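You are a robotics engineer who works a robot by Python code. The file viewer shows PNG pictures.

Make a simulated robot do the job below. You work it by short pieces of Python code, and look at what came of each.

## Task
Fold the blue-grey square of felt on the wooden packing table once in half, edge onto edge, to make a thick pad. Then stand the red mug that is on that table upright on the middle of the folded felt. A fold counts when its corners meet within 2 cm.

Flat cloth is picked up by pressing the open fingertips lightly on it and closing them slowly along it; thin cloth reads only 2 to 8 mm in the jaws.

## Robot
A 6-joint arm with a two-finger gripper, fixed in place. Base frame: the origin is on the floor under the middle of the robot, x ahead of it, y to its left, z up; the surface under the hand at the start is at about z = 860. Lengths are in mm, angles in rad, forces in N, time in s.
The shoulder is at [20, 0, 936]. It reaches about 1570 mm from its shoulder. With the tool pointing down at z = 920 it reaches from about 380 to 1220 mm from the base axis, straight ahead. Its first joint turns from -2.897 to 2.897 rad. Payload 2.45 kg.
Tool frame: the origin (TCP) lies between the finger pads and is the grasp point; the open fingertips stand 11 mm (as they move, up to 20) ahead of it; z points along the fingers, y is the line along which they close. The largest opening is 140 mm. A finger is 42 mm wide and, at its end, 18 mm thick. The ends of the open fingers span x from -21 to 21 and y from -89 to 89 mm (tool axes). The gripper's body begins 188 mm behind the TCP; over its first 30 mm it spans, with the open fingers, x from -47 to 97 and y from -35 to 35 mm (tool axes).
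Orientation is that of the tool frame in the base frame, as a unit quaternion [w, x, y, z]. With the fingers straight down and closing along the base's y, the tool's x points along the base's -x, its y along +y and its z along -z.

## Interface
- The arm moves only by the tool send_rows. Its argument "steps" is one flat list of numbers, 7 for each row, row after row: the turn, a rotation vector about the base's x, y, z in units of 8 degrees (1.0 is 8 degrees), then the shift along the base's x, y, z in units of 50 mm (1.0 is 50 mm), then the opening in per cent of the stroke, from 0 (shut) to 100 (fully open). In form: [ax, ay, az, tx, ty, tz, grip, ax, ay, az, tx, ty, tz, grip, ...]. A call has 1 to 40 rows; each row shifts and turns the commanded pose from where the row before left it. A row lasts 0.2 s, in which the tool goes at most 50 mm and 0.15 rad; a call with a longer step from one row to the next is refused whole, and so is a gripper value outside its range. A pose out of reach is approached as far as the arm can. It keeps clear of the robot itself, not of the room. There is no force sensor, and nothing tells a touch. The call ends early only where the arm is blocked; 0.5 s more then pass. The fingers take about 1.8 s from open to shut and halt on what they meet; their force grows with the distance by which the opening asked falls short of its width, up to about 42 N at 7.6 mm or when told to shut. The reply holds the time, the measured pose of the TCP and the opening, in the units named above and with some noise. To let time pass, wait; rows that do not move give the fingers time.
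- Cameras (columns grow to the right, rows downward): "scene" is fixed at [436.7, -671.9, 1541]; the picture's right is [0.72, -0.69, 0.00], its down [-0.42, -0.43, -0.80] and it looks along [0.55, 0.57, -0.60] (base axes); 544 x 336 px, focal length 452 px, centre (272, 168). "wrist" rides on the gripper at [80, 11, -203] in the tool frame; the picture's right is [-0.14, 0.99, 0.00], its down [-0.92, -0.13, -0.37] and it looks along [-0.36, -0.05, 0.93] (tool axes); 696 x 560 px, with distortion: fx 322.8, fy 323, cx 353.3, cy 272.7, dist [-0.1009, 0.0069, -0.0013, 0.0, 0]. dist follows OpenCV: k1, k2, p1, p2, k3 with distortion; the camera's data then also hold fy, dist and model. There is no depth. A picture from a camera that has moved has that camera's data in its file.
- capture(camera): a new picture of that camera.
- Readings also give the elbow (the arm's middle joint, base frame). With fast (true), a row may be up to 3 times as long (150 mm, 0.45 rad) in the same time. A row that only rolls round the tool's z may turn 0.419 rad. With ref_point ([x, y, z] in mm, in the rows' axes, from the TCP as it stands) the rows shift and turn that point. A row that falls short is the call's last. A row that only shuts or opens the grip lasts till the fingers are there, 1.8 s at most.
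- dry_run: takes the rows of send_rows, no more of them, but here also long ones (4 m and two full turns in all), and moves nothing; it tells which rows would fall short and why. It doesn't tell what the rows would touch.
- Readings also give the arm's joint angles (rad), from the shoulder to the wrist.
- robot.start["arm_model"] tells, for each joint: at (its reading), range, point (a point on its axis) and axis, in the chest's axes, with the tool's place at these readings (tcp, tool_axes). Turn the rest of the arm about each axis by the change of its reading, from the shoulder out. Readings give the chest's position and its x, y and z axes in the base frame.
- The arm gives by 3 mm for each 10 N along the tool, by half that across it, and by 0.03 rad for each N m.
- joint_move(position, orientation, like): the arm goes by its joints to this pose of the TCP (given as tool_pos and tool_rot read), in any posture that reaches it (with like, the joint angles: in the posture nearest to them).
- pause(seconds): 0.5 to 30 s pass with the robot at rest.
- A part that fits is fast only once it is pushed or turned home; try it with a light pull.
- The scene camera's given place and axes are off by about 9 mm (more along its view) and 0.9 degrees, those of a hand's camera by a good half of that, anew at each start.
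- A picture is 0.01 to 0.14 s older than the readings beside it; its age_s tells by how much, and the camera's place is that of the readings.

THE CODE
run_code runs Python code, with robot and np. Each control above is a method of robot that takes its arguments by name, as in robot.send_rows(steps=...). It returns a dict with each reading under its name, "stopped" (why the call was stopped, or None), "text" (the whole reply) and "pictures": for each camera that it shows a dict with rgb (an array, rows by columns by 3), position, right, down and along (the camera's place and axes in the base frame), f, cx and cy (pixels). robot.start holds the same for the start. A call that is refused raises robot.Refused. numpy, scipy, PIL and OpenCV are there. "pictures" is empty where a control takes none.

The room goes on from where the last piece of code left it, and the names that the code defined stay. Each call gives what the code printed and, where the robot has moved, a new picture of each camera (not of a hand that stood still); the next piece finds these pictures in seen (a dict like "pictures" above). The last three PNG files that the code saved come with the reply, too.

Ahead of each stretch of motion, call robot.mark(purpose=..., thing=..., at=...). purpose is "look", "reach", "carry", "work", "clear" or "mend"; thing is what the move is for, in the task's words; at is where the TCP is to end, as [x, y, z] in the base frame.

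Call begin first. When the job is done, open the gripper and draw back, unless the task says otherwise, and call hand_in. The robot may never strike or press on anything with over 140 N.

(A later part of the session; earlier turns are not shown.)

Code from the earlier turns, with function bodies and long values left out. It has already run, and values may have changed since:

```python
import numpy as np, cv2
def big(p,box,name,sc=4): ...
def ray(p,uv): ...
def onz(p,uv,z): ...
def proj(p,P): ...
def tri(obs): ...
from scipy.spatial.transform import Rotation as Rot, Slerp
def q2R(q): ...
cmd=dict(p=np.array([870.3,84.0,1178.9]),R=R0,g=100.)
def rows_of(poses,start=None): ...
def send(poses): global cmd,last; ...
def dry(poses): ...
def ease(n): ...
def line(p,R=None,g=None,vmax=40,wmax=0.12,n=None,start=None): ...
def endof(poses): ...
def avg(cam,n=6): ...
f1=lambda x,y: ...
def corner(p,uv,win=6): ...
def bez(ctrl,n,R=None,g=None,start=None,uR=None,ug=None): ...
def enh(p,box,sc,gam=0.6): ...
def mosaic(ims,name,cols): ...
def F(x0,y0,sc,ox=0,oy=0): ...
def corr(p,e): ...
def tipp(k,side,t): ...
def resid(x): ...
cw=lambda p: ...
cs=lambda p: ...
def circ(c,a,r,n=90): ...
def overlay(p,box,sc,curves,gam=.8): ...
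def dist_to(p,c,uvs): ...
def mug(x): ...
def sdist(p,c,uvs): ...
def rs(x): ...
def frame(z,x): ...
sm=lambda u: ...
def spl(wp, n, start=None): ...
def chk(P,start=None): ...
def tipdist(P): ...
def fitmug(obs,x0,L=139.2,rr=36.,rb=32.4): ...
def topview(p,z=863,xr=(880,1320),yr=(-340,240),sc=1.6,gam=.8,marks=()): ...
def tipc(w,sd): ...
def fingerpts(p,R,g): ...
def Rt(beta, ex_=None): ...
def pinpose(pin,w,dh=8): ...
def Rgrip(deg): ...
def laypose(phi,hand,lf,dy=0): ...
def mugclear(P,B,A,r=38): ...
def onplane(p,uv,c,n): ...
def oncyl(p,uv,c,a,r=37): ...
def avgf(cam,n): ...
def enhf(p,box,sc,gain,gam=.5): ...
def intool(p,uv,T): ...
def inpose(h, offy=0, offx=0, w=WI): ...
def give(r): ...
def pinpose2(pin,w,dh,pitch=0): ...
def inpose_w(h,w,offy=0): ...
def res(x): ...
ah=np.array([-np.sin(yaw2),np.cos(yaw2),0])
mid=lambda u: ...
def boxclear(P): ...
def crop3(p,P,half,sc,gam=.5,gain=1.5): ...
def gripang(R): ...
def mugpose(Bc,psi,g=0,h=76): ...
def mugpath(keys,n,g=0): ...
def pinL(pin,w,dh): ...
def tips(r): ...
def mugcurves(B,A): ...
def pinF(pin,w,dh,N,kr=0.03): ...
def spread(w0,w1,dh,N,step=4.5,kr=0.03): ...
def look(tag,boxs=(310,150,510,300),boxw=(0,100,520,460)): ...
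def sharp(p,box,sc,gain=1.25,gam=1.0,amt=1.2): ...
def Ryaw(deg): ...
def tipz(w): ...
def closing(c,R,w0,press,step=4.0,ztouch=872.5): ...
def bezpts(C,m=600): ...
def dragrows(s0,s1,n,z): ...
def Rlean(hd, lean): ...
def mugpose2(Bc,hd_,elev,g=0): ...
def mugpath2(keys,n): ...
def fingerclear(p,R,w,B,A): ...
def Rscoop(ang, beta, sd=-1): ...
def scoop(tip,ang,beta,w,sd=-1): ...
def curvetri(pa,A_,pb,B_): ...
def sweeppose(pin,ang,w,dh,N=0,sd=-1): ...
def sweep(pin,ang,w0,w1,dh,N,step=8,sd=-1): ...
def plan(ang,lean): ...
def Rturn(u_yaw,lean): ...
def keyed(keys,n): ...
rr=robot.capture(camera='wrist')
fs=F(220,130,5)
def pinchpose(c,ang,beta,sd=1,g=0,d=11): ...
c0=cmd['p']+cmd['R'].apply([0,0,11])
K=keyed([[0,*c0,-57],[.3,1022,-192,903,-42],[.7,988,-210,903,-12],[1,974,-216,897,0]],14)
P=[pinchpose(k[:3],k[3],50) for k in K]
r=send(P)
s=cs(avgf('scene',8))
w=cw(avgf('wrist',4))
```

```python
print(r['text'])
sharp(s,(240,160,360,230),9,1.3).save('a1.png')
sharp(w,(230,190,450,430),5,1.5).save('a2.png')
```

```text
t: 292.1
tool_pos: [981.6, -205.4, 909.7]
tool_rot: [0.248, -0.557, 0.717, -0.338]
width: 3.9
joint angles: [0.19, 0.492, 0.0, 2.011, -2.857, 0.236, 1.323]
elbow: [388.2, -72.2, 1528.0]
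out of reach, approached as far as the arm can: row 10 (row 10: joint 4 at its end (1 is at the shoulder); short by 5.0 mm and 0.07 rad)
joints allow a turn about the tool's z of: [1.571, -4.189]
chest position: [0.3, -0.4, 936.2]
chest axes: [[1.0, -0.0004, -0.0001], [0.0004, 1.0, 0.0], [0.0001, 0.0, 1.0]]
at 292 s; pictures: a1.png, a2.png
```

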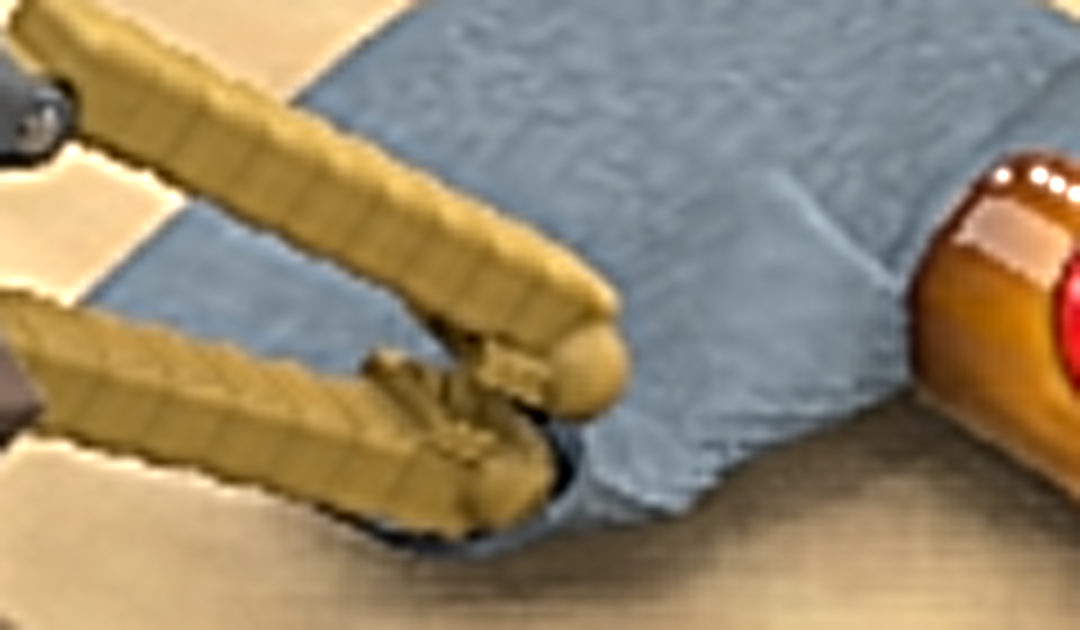

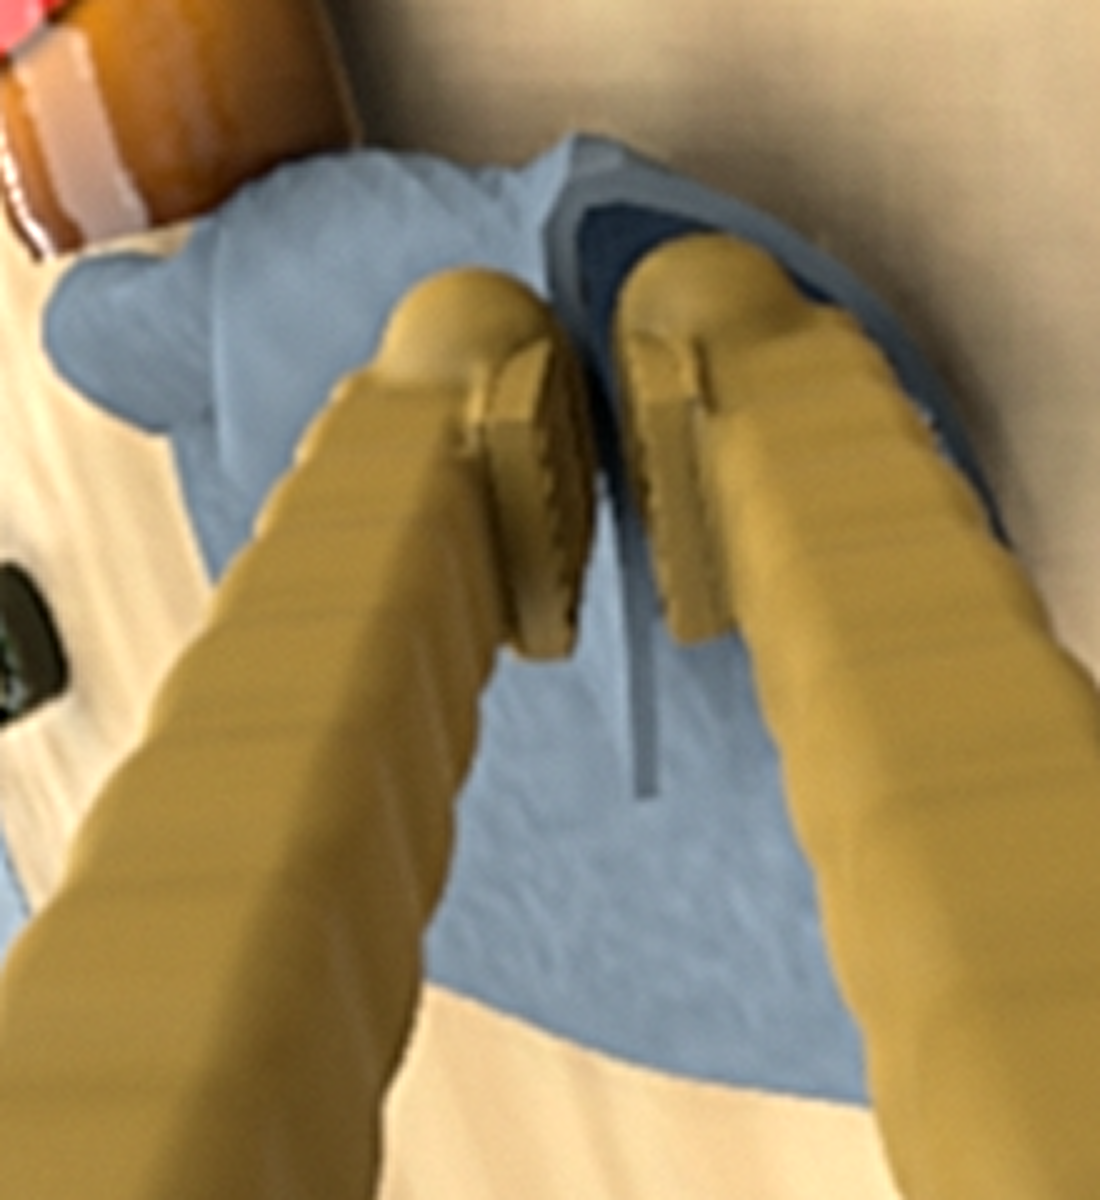

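```python
print(robot.dry_run(steps=[0,0,0,0,0,0,0])['text'])
Rm=q2R(r['tool_rot']);pm=np.array(r['tool_pos'])
print([ (i,np.round(P[i][0],1),np.round(np.degrees((Rm*P[i][1].inv()).as_rotvec()),1)) for i in (8,9,10)])
print(pm,pm+Rm.apply([0,0,11]),Rm.as_matrix().round(3))
o,d=ray(w,(359.1,349.1))
gp=pm+Rm.apply([0,0,11])
for t in np.arange(220,300,10):
    X=o+d*t;print(X.round(0),np.linalg.norm(X-gp).round(0))
fs=F(240,160,9)
print(onz(s,fs(80,300),866),onz(s,fs(185,200),866),onz(s,fs(300,100),866),onz(s,fs(350,525),868))
```

```text
every row is in reach
[(8, array([ 983.8, -205.8,  910.1]), array([-1. ,  0.7,  0.5])), (9, array([ 978.9, -208.7,  910. ]), array([-1.1,  0.7, -3.6])), (10, array([ 974.3, -211.3,  908.9]), array([-1.1,  0.7, -7.5]))]
[ 981.6 -205.4  909.7] [ 989.7 -207.7  902.6] [[-0.3 -0.6  0.7]
 [-1.   0.2 -0.2]
 [ 0.  -0.8 -0.6]]
[ 982. -159.  920.] 53.0
[ 989. -155.  915.] 54.0
[ 997. -151.  910.] 58.0
[1005. -147.  905.] 62.0
[1013. -144.  900.] 68.0
[1021. -140.  895.] 75.0
[1029. -136.  890.] 82.0
[1036. -133.  885.] 90.0
[973.9 -73.3 866. ] [1022.   -63.2  866. ] [1075.1  -54.3  866. ] [ 960.  -183.8  868. ]
at 292 s; pictures: scene, wrist
```

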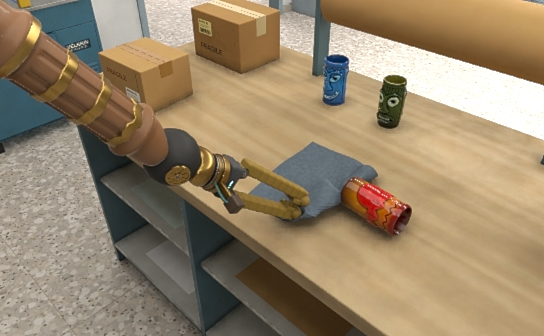

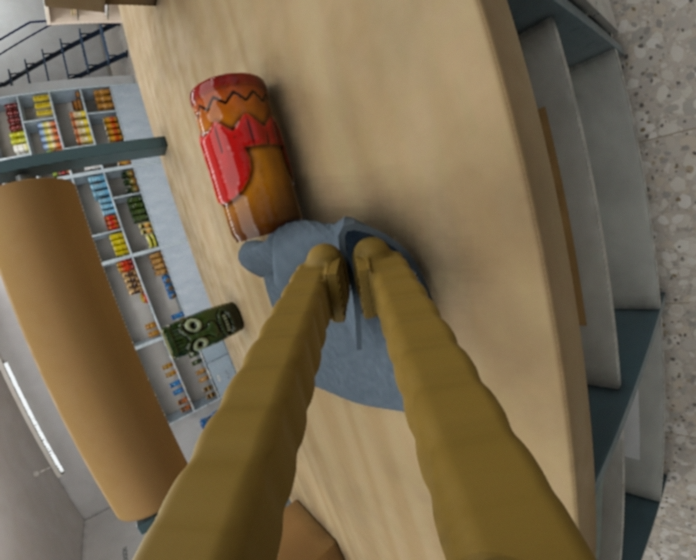

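```python
cmd=dict(p=pm+np.array([.6,.3,.8]),R=Rm,g=0.)
_send0=send
def go(P):
    t=robot.dry_run(steps=rows_of(P)[0])['text']
    if 'every row is in reach' not in t:
        raise Exception(t)
    return _send0(P)
P=line(cmd['p']+np.array([-32,24,-5]),n=8)
robot.mark(purpose='mend',thing='near left corner of the felt, folded over askew',at=[float(x) for x in P[-1][0]])
r=go(P)
s=cs(avgf('scene',8));w=cw(avgf('wrist',4))
sharp(s,(220,130,420,240),5).save('a1.png')
sharp(w,(200,120,660,520),2.5,1.4).save('a2.png')
topview(s,865).save('a3.png')
```

```text
t 294.3 pos [950.1, -182.2, 905.2] cmd [ 950.2 -181.1  905.5] rot err deg [0. 0. 0.] w 3.9 stopped None
at 295 s; pictures: scene, wrist, a1.png, a2.png, a3.png
```

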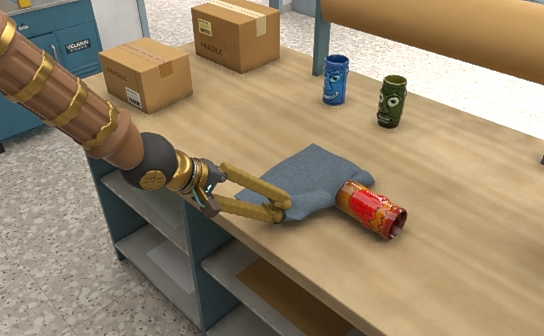

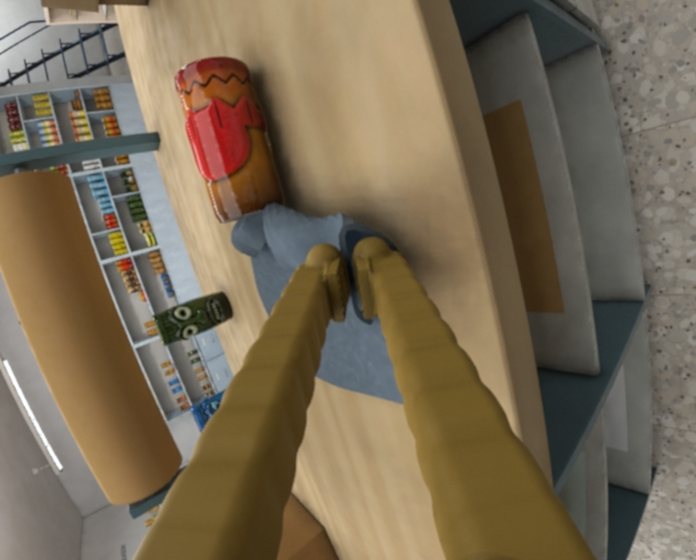

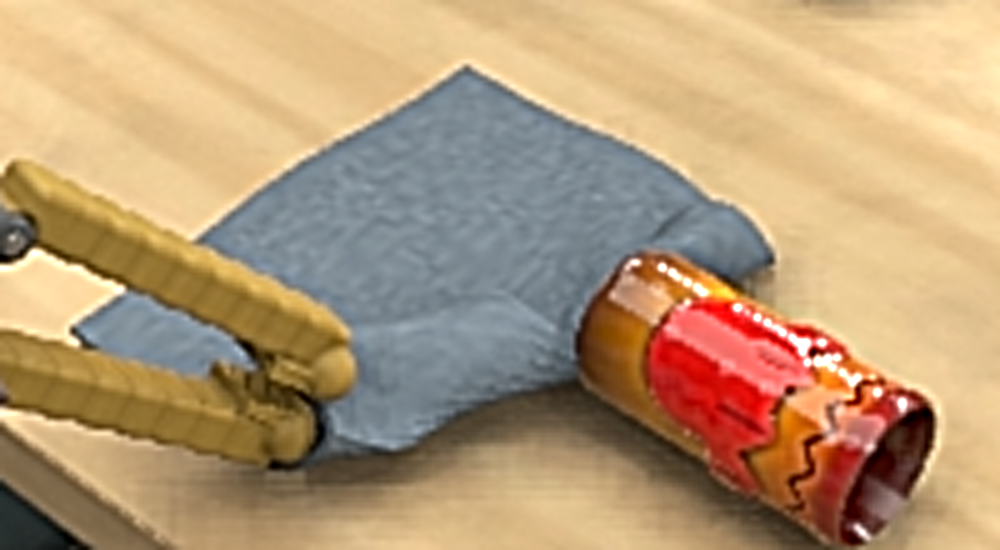

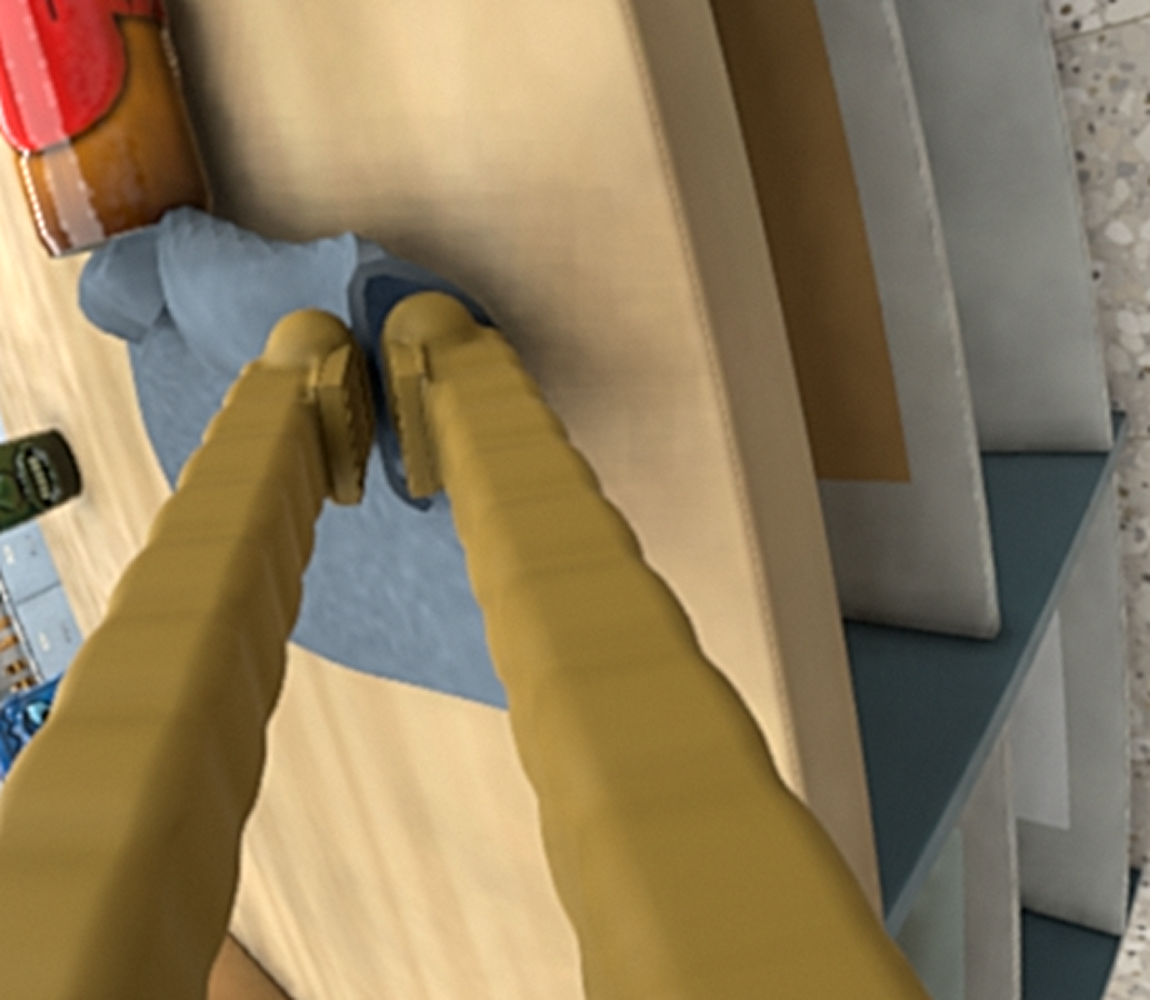

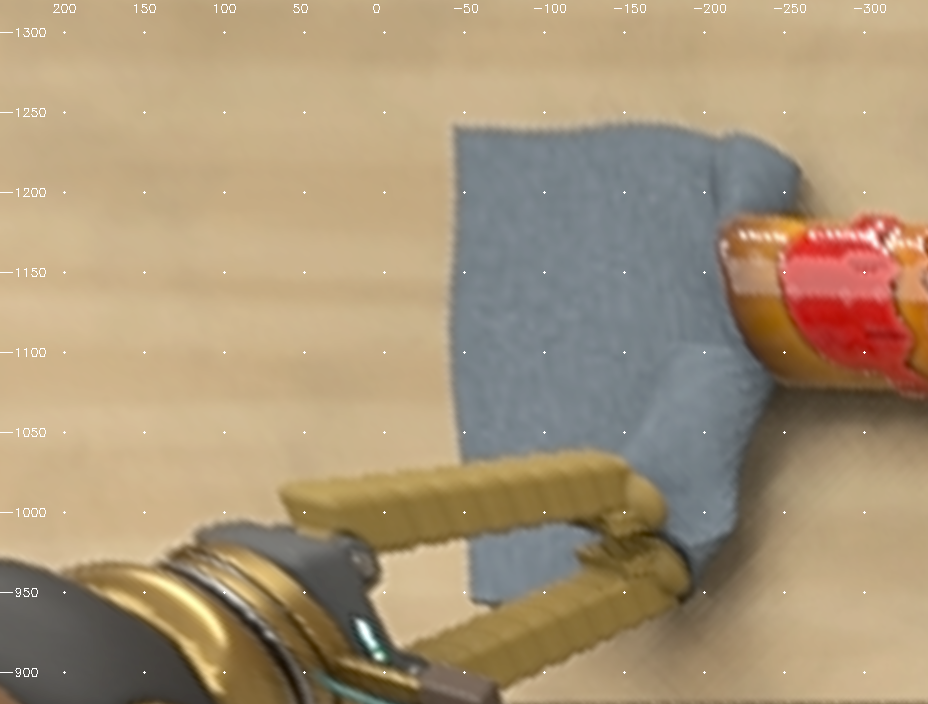

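```python
sharp(s,(325,170,420,250),10,1.3).save('a1.png')
sharp(w,(160,45,310,250),5,1.5).save('a2.png')
print(ah)
```

```text
[-0.1  1.   0. ]
at 295 s; pictures: a1.png, a2.png
```

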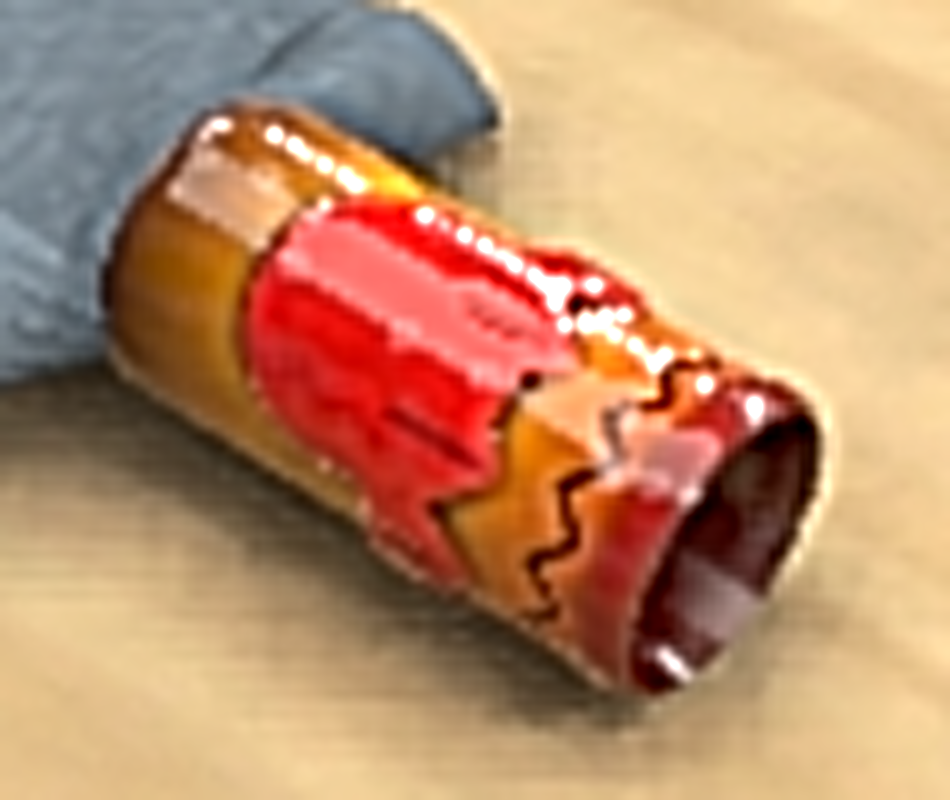

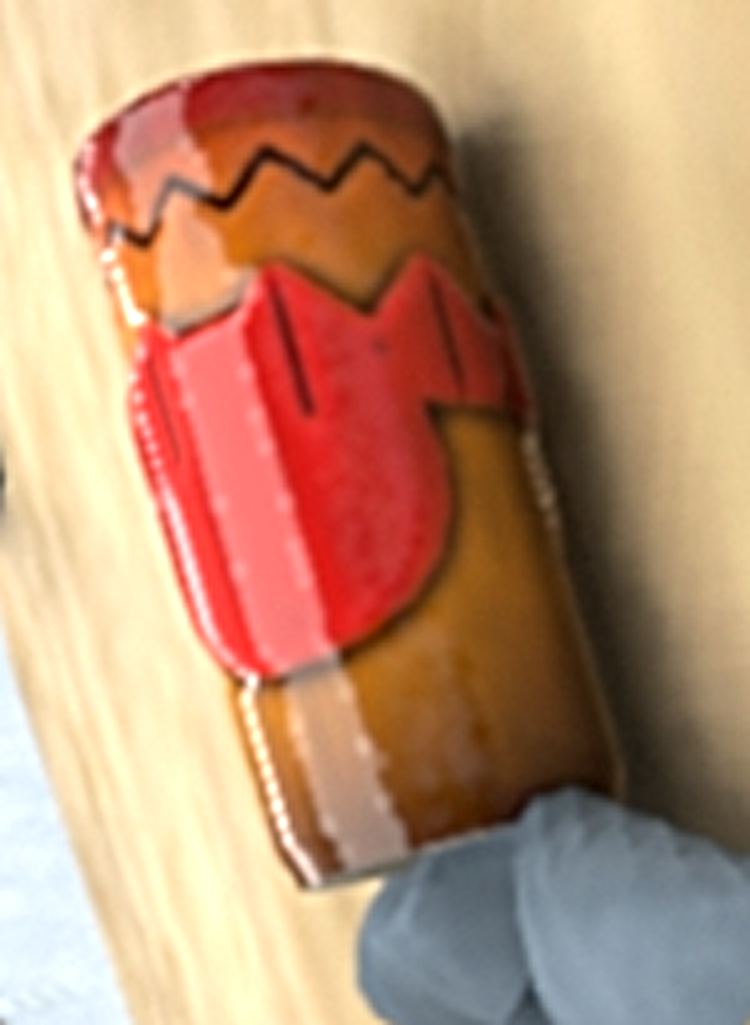

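```python
fs=F(325,170,10);fw=F(160,45,5)
obs=[(s,'rim',[fs(*q) for q in [(828,440),(815,520),(770,605),(710,675),(655,700),(622,660),(640,570),(700,470),(780,398)]],1),
     (w,'rim',[fw(*q) for q in [(76,160),(120,112),(200,75),(300,60),(390,78),(435,112)]],1),
     (w,'base',[fw(*q) for q in [(305,886),(400,866),(500,832)]],1),
     (s,'base',[fs(*q) for q in [(100,290),(125,215),(175,150),(225,103)]],.6)]
B,A=fitmug(obs,[1085,-252,897,-.05,-1,0])
mosaic([overlay(s,(325,170,420,250),7,mugcurves(B,A)),overlay(w,(160,45,310,250),3,mugcurves(B,A))],'a1.png',2)
```

```text
base [1100.2 -254.5  894.5] axis [-0.06, -0.998, 0.018] elev 1.0 rin 31.5 [ 0.  -0.3  0.2  0.3  0.3 -0.4 -0.6  0.1  0.3  0.5 -0.8 -0.2  0.4  0.5
 -0.4  0.1  0.3  0.1 -1.2  0.5  0.5  0.3  0.8  0. ]
at 295 s; pictures: a1.png
```

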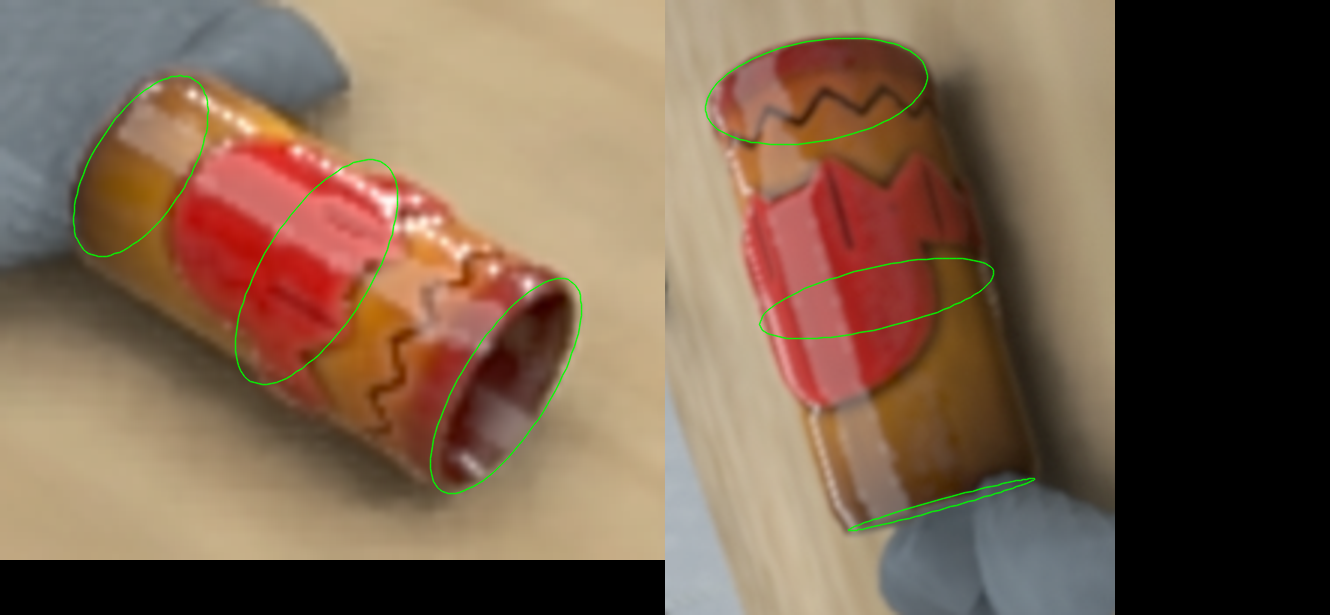

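```python
ah=-A.copy();ah[2]=0;ah/=np.linalg.norm(ah)
G=B+76*A;G[2]=897.5
Rg=Rgrip(-40);pre=G-Rg.apply([0,0,95])
zt=cmd['R'].apply([0,0,1]);p0=cmd['p'];R0_=cmd['R']
P0=[(p0,R0_,11.)]
st=dict(p=p0,R=R0_,g=11.)
P1=spl([(.14,p0+np.array([-20,5,7]),Rscoop(-19,49,1),12),(.3,p0+np.array([-25,0,48]),Rscoop(-32,42,1),25),(.55,np.array([985,-255,1005]),Rscoop(-25,14,1),50),(.8,np.array([1070,-355,1000]),Rgrip(-27),74),(1,pre,Rg,78)],26,st)
P=P0+P1;chk(P)
print(robot.dry_run(steps=rows_of(P)[0])['text'])
print(mugclear(P,B,A).round(0))
print(np.round([[*p,g] for p,R,g in P],0))
```

```text
rows 27 max mm 23.2 max rad 0.131
every row is in reach
[101. 104. 111. 119. 122. 124. 127. 128. 129. 126. 119. 110. 101.  92.
  84.  76.  67.  58.  51.  49.  50.  51.  50.  46.  43.  41.  40.]
[[ 950. -181.  906.   11.]
 [ 947. -180.  906.   11.]
 [ 940. -178.  908.   11.]
 [ 933. -177.  911.   12.]
 [ 929. -176.  914.   12.]
 [ 928. -177.  922.   15.]
 [ 926. -178.  933.   18.]
 [ 925. -180.  945.   22.]
 [ 925. -182.  955.   26.]
 [ 929. -187.  965.   29.]
 [ 936. -196.  976.   33.]
 [ 946. -208.  986.   37.]
 [ 957. -222.  995.   41.]
 [ 970. -237. 1001.   45.]
 [ 982. -251. 1005.   49.]
 [ 993. -265. 1005.   53.]
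 [1007. -281. 1005.   57.]
 [1023. -298. 1004.   62.]
 [1038. -316. 1003.   66.]
 [1052. -332. 1002.   70.]
 [1064. -346. 1001.   73.]
 [1071. -357. 1000.   74.]
 [1077. -367.  995.   75.]
 [1083. -376.  988.   76.]
 [1088. -384.  979.   77.]
 [1091. -389.  973.   78.]
 [1092. -391.  970.   78.]]
at 295 s; pictures: scene, wrist
```

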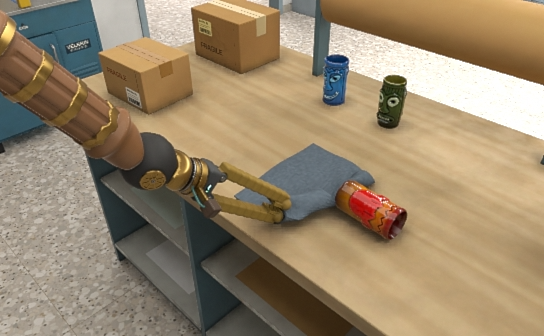

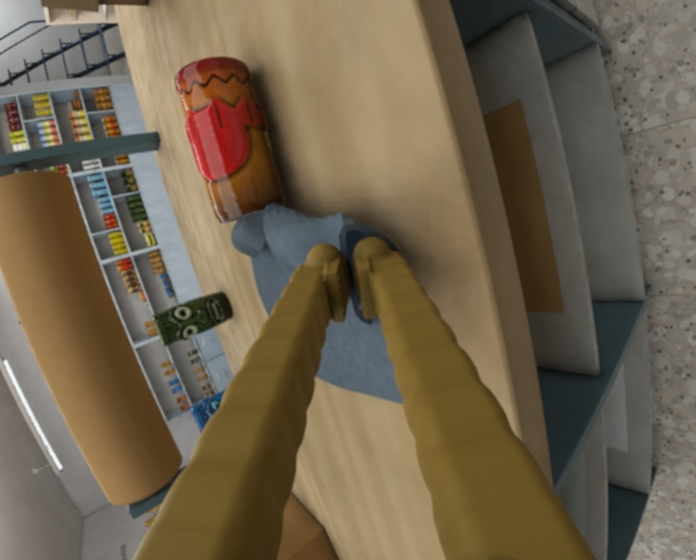

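```python
robot.mark(purpose='reach',thing='red mug',at=[float(x) for x in G])
r=go(P)
s=cs(avgf('scene',8));w=cw(avgf('wrist',4))
print(r['joint angles'])
sharp(s,(220,130,420,250),5).save('a1.png')
overlay(w,(0,0,696,560),2,mugcurves(B,A)).save('a2.png')
topview(w,865,yr=(-400,120)).save('a3.png')
```

```text
t 302.2 pos [1091.3, -393.6, 968.9] cmd [1092.1 -391.3  970.3] rot err deg [ 0.2 -0.2  0.2] w 108.9 stopped None
[0.515, 1.192, 0.0, 0.349, 0.656, 1.881, -1.913]
at 302 s; pictures: scene, wrist, a1.png, a2.png, a3.png
```

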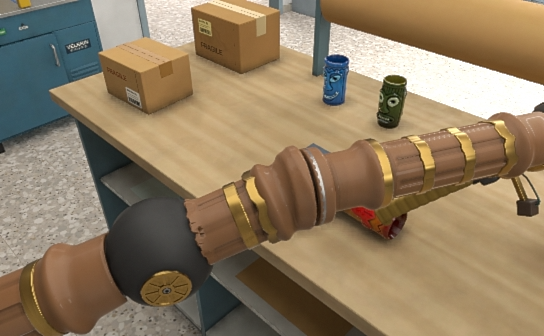

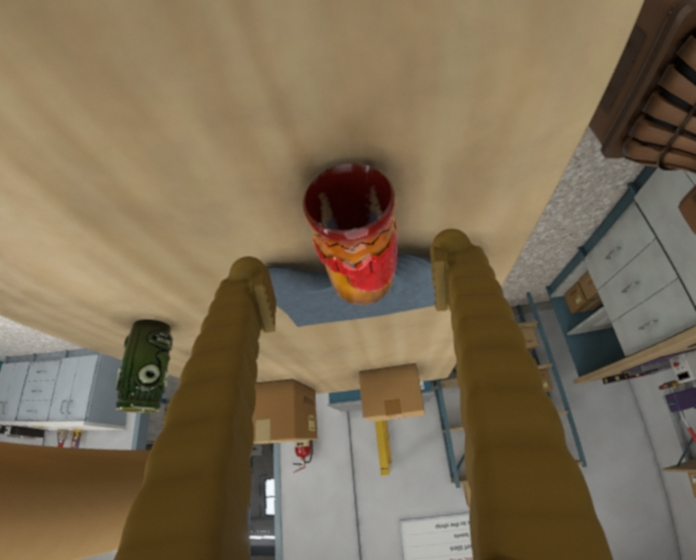

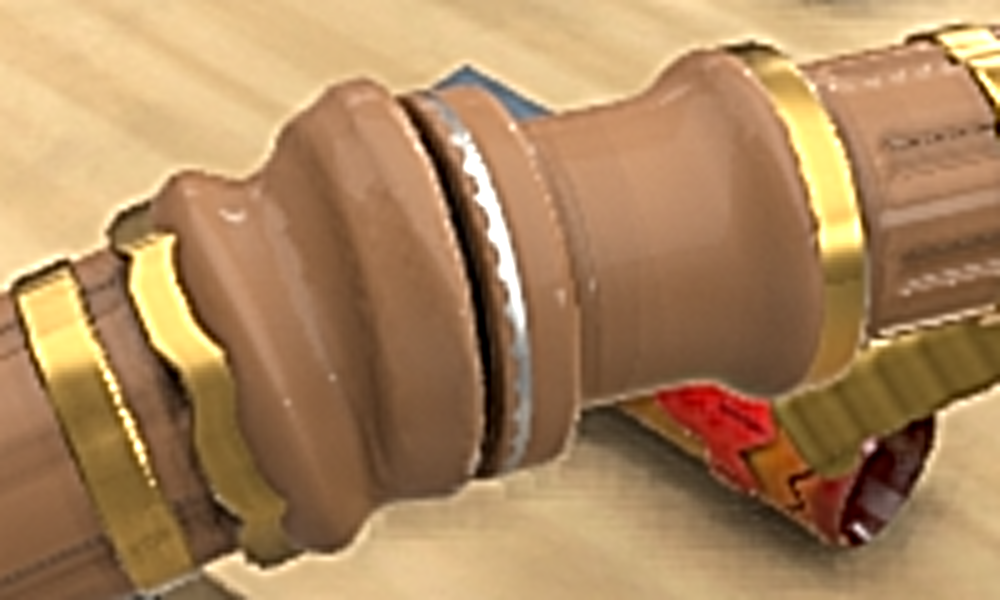

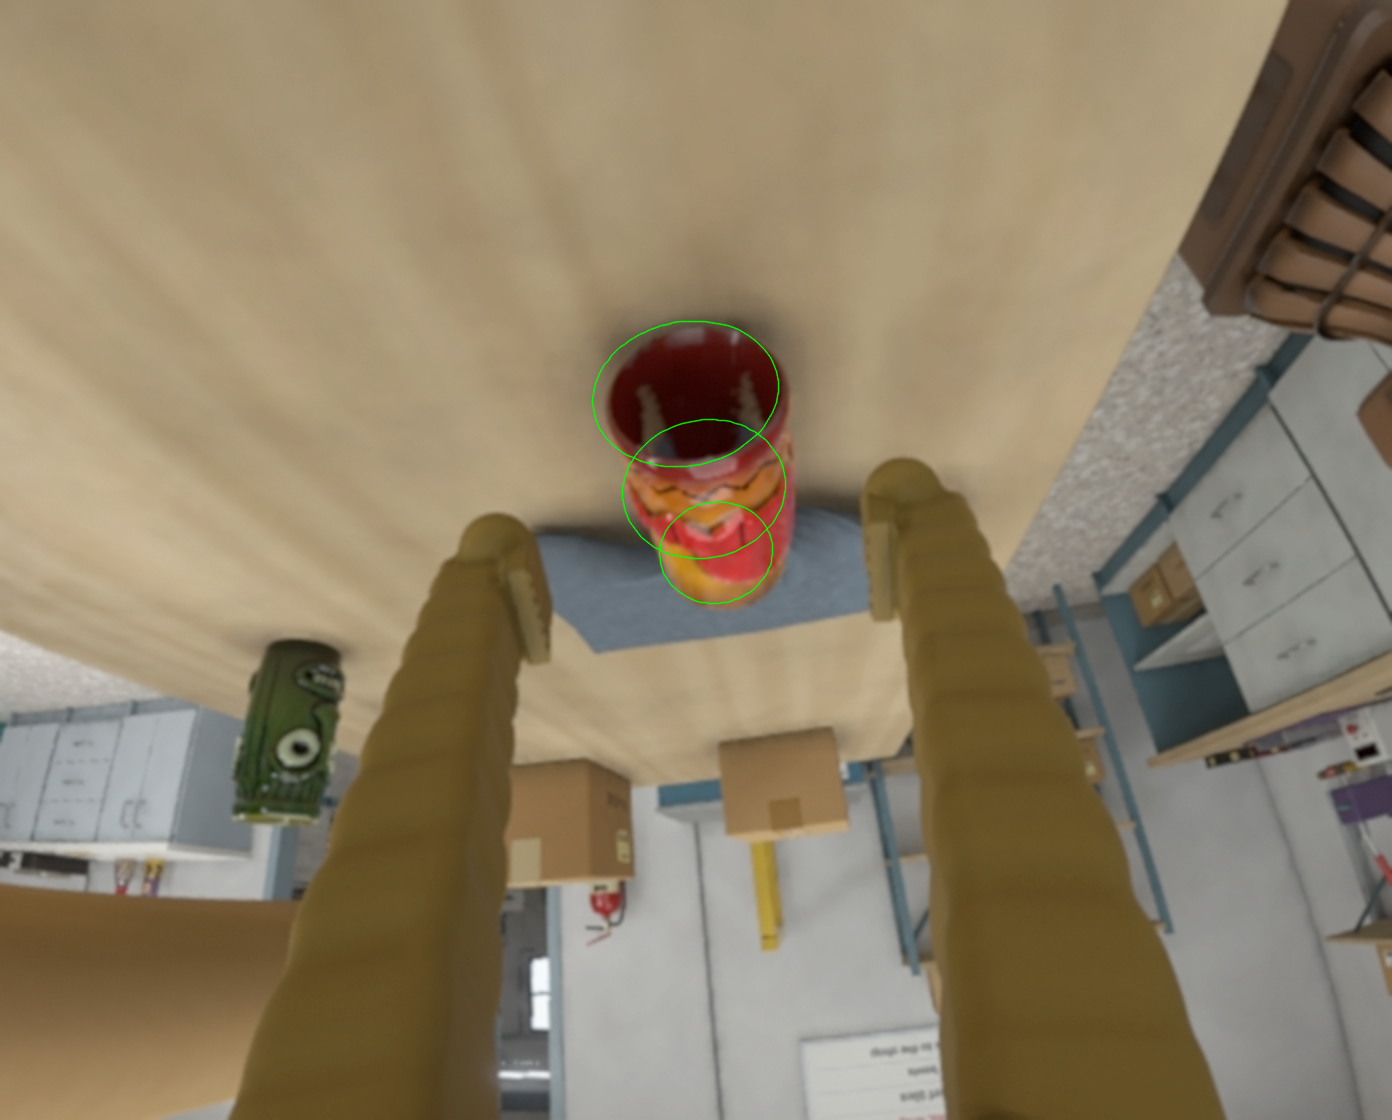

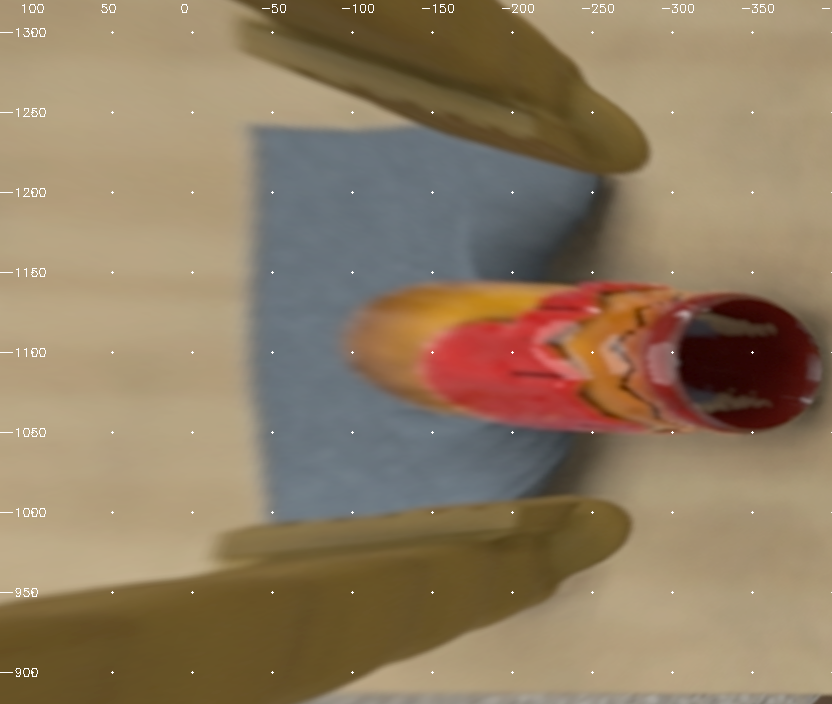

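```python
B=B+np.array([-4.5,0,1.]);G=B+76*A;G[2]=898.5;G[1]+=1.5
P=line(G,n=7);P.append((G,Rg,0.))
chk(P);print(mugclear(P[:-1],B,A).round(0))
r=go(P)
s=cs(avgf('scene',8));w=cw(avgf('wrist',4))
print(r['joint angles'],give(r))
overlay(w,(170,100,530,400),3,mugcurves(B,A)).save('a2.png')
```

```text
rows 8 max mm 21.2 max rad 0.0
[34. 28. 21. 16. 15. 15. 14.]
t 305.5 pos [1091.2, -329.4, 898.1] cmd [1091.2 -328.8  898.5] rot err deg [ 0.3 -0.1  0.2] w 75.3 stopped None
[0.468, 1.08, 0.0, 0.723, 0.637, 1.646, -2.035] 0.07130777787977846
at 306 s; pictures: scene, wrist, a2.png
```

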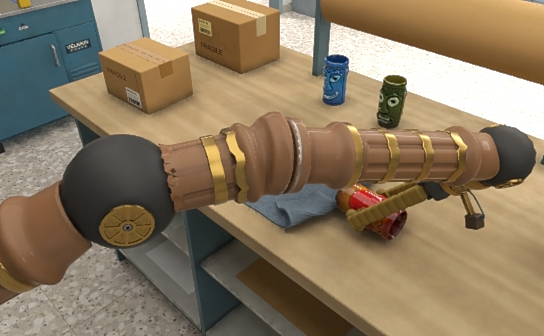

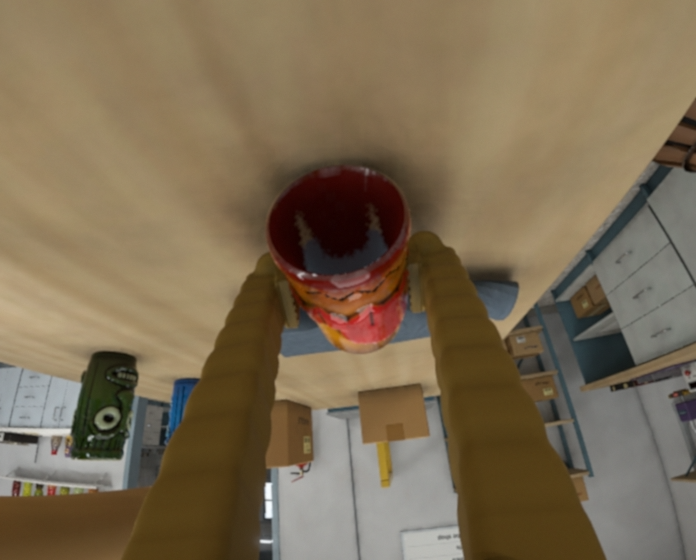

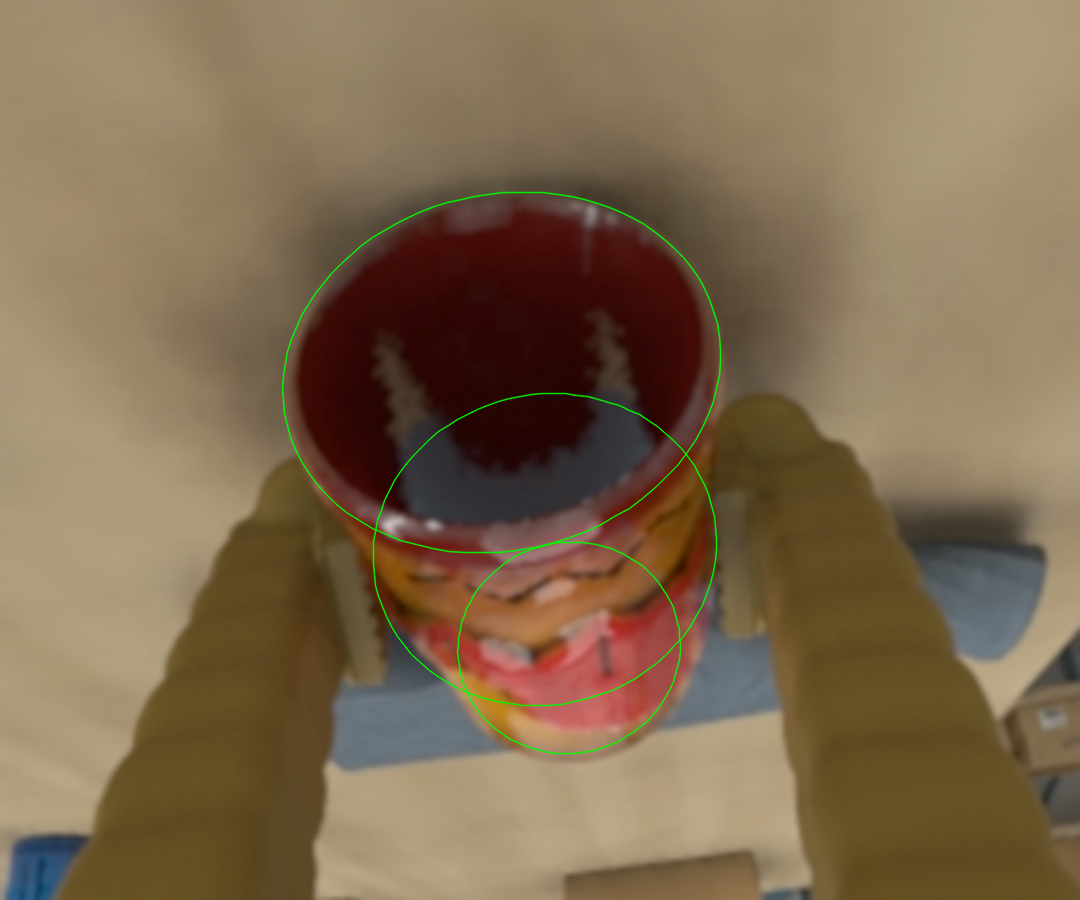

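```python
B=np.array([1095.7,-254.5,896.5]);Boff=Rg.inv().apply(B-cmd['p']);Aoff=Rg.inv().apply(A)
def mpose(Bc,e,yaw=0,g=0.):
    R=Rot.from_rotvec([0,0,np.radians(yaw)])*Rgrip(-40+e);return (np.array(Bc,float)-R.apply(Boff),R,g)
K=keyed([[0,*B,0],[.15,1096,-250,905,7],[.45,1099,-220,906,42],[.75,1102,-180,899,80],[1,1104,-150,894,89]],24)
P=[mpose(k[:3],k[3]) for k in K];chk(P)
print(P[-1][1].apply(Aoff), P[-1][0])
robot.mark(purpose='work',thing='felt, folded over by the mug that is caught on it',at=[float(x) for x in P[-1][0]])
r=go(P)
s=cs(avgf('scene',8));w=cw(avgf('wrist',4))
print(r['joint angles'],give(r))
sharp(s,(220,110,420,240),5).save('a1.png')
enh(w,(0,0,696,560),2,.8).save('a2.png')
topview(s,865).save('a3.png')
```

```text
rows 24 max mm 13.1 max rad 0.109
[0. 0. 1.] [1104.  -149.3  968.5]
t 310.7 pos [1103.1, -149.3, 967.2] cmd [1104.  -149.3  968.5] rot err deg [ 0.3  0.2 -0.1] w 74.7 stopped None
[-0.082, 0.89, 0.0, 1.063, -0.85, 1.424, -1.19] -0.8755126059759009
at 311 s; pictures: scene, wrist, a1.png, a2.png, a3.png
```

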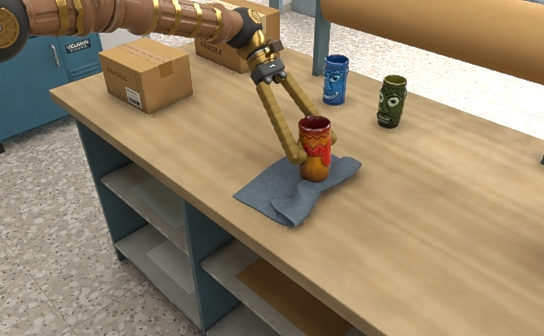

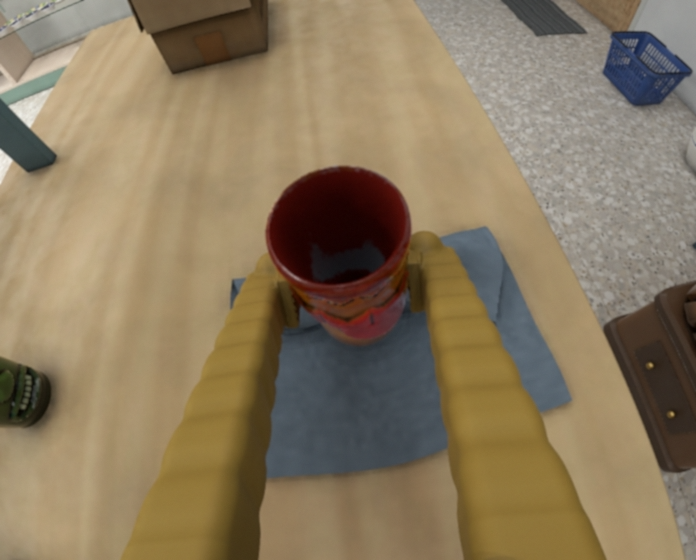

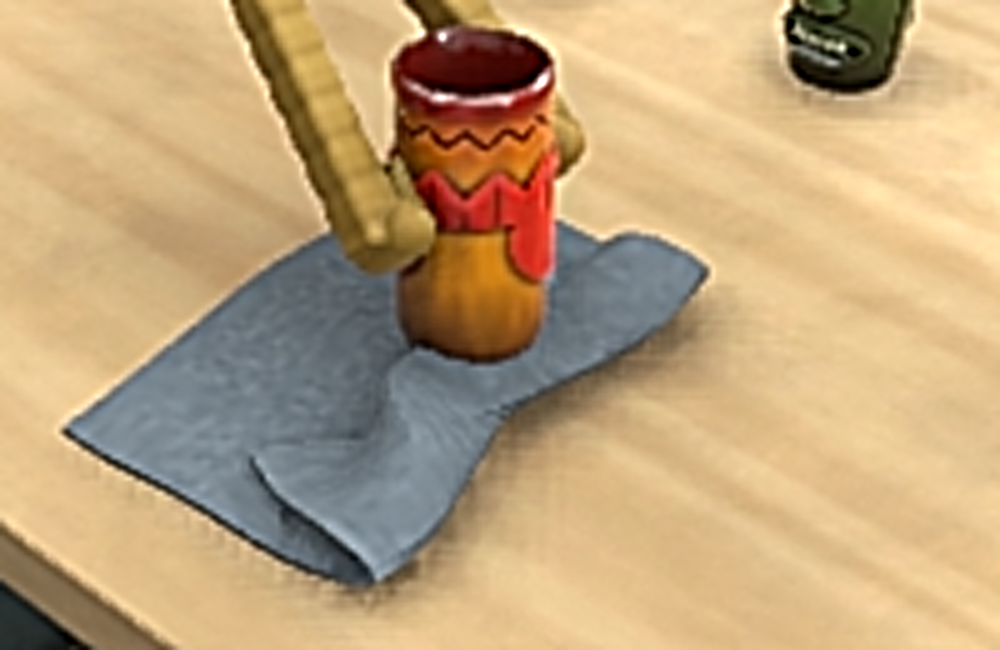

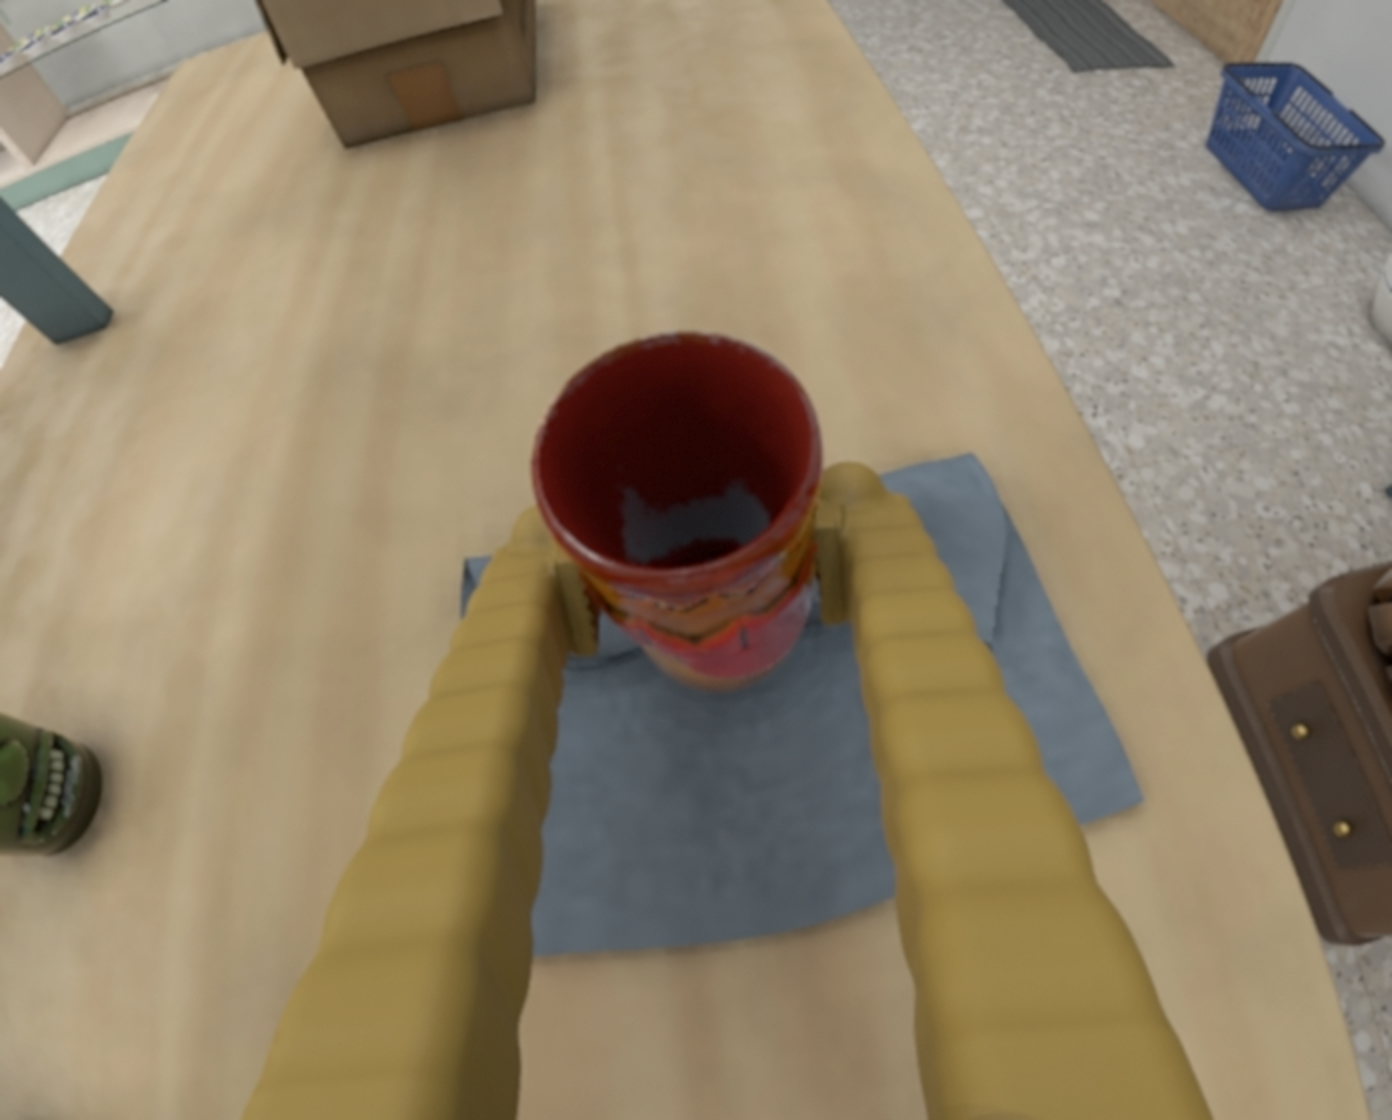

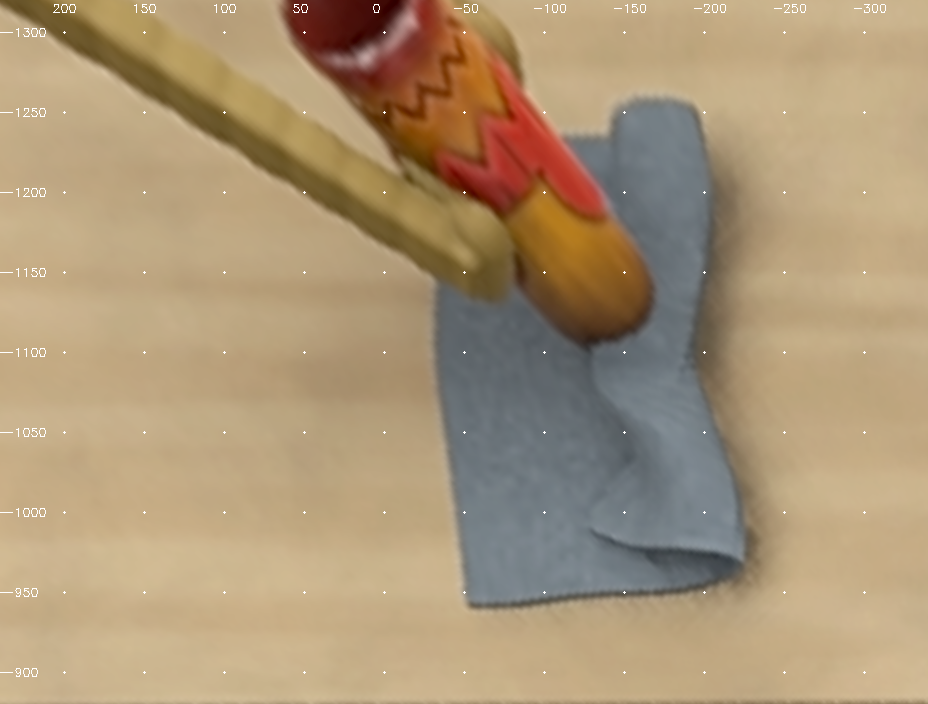

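```python
Rm=q2R(r['tool_rot']);Bn=np.array(r['tool_pos'])+Rm.apply(Boff);An=Rm.apply(Aoff);print(Bn,An)
im1=overlay(w,(220,150,590,430),3,mugcurves(Bn,An));im1.save('a2.png')
overlay(s,(255,105,370,230),8,mugcurves(Bn,An)).save('a1.png')
topview(w,885,xr=(900,1300),yr=(-280,40),sc=2.5).save('a3.png')
```

```text
[1102.9 -149.6  892.7] [ 0. -0.  1.]
at 311 s; pictures: a2.png, a1.png, a3.png
```

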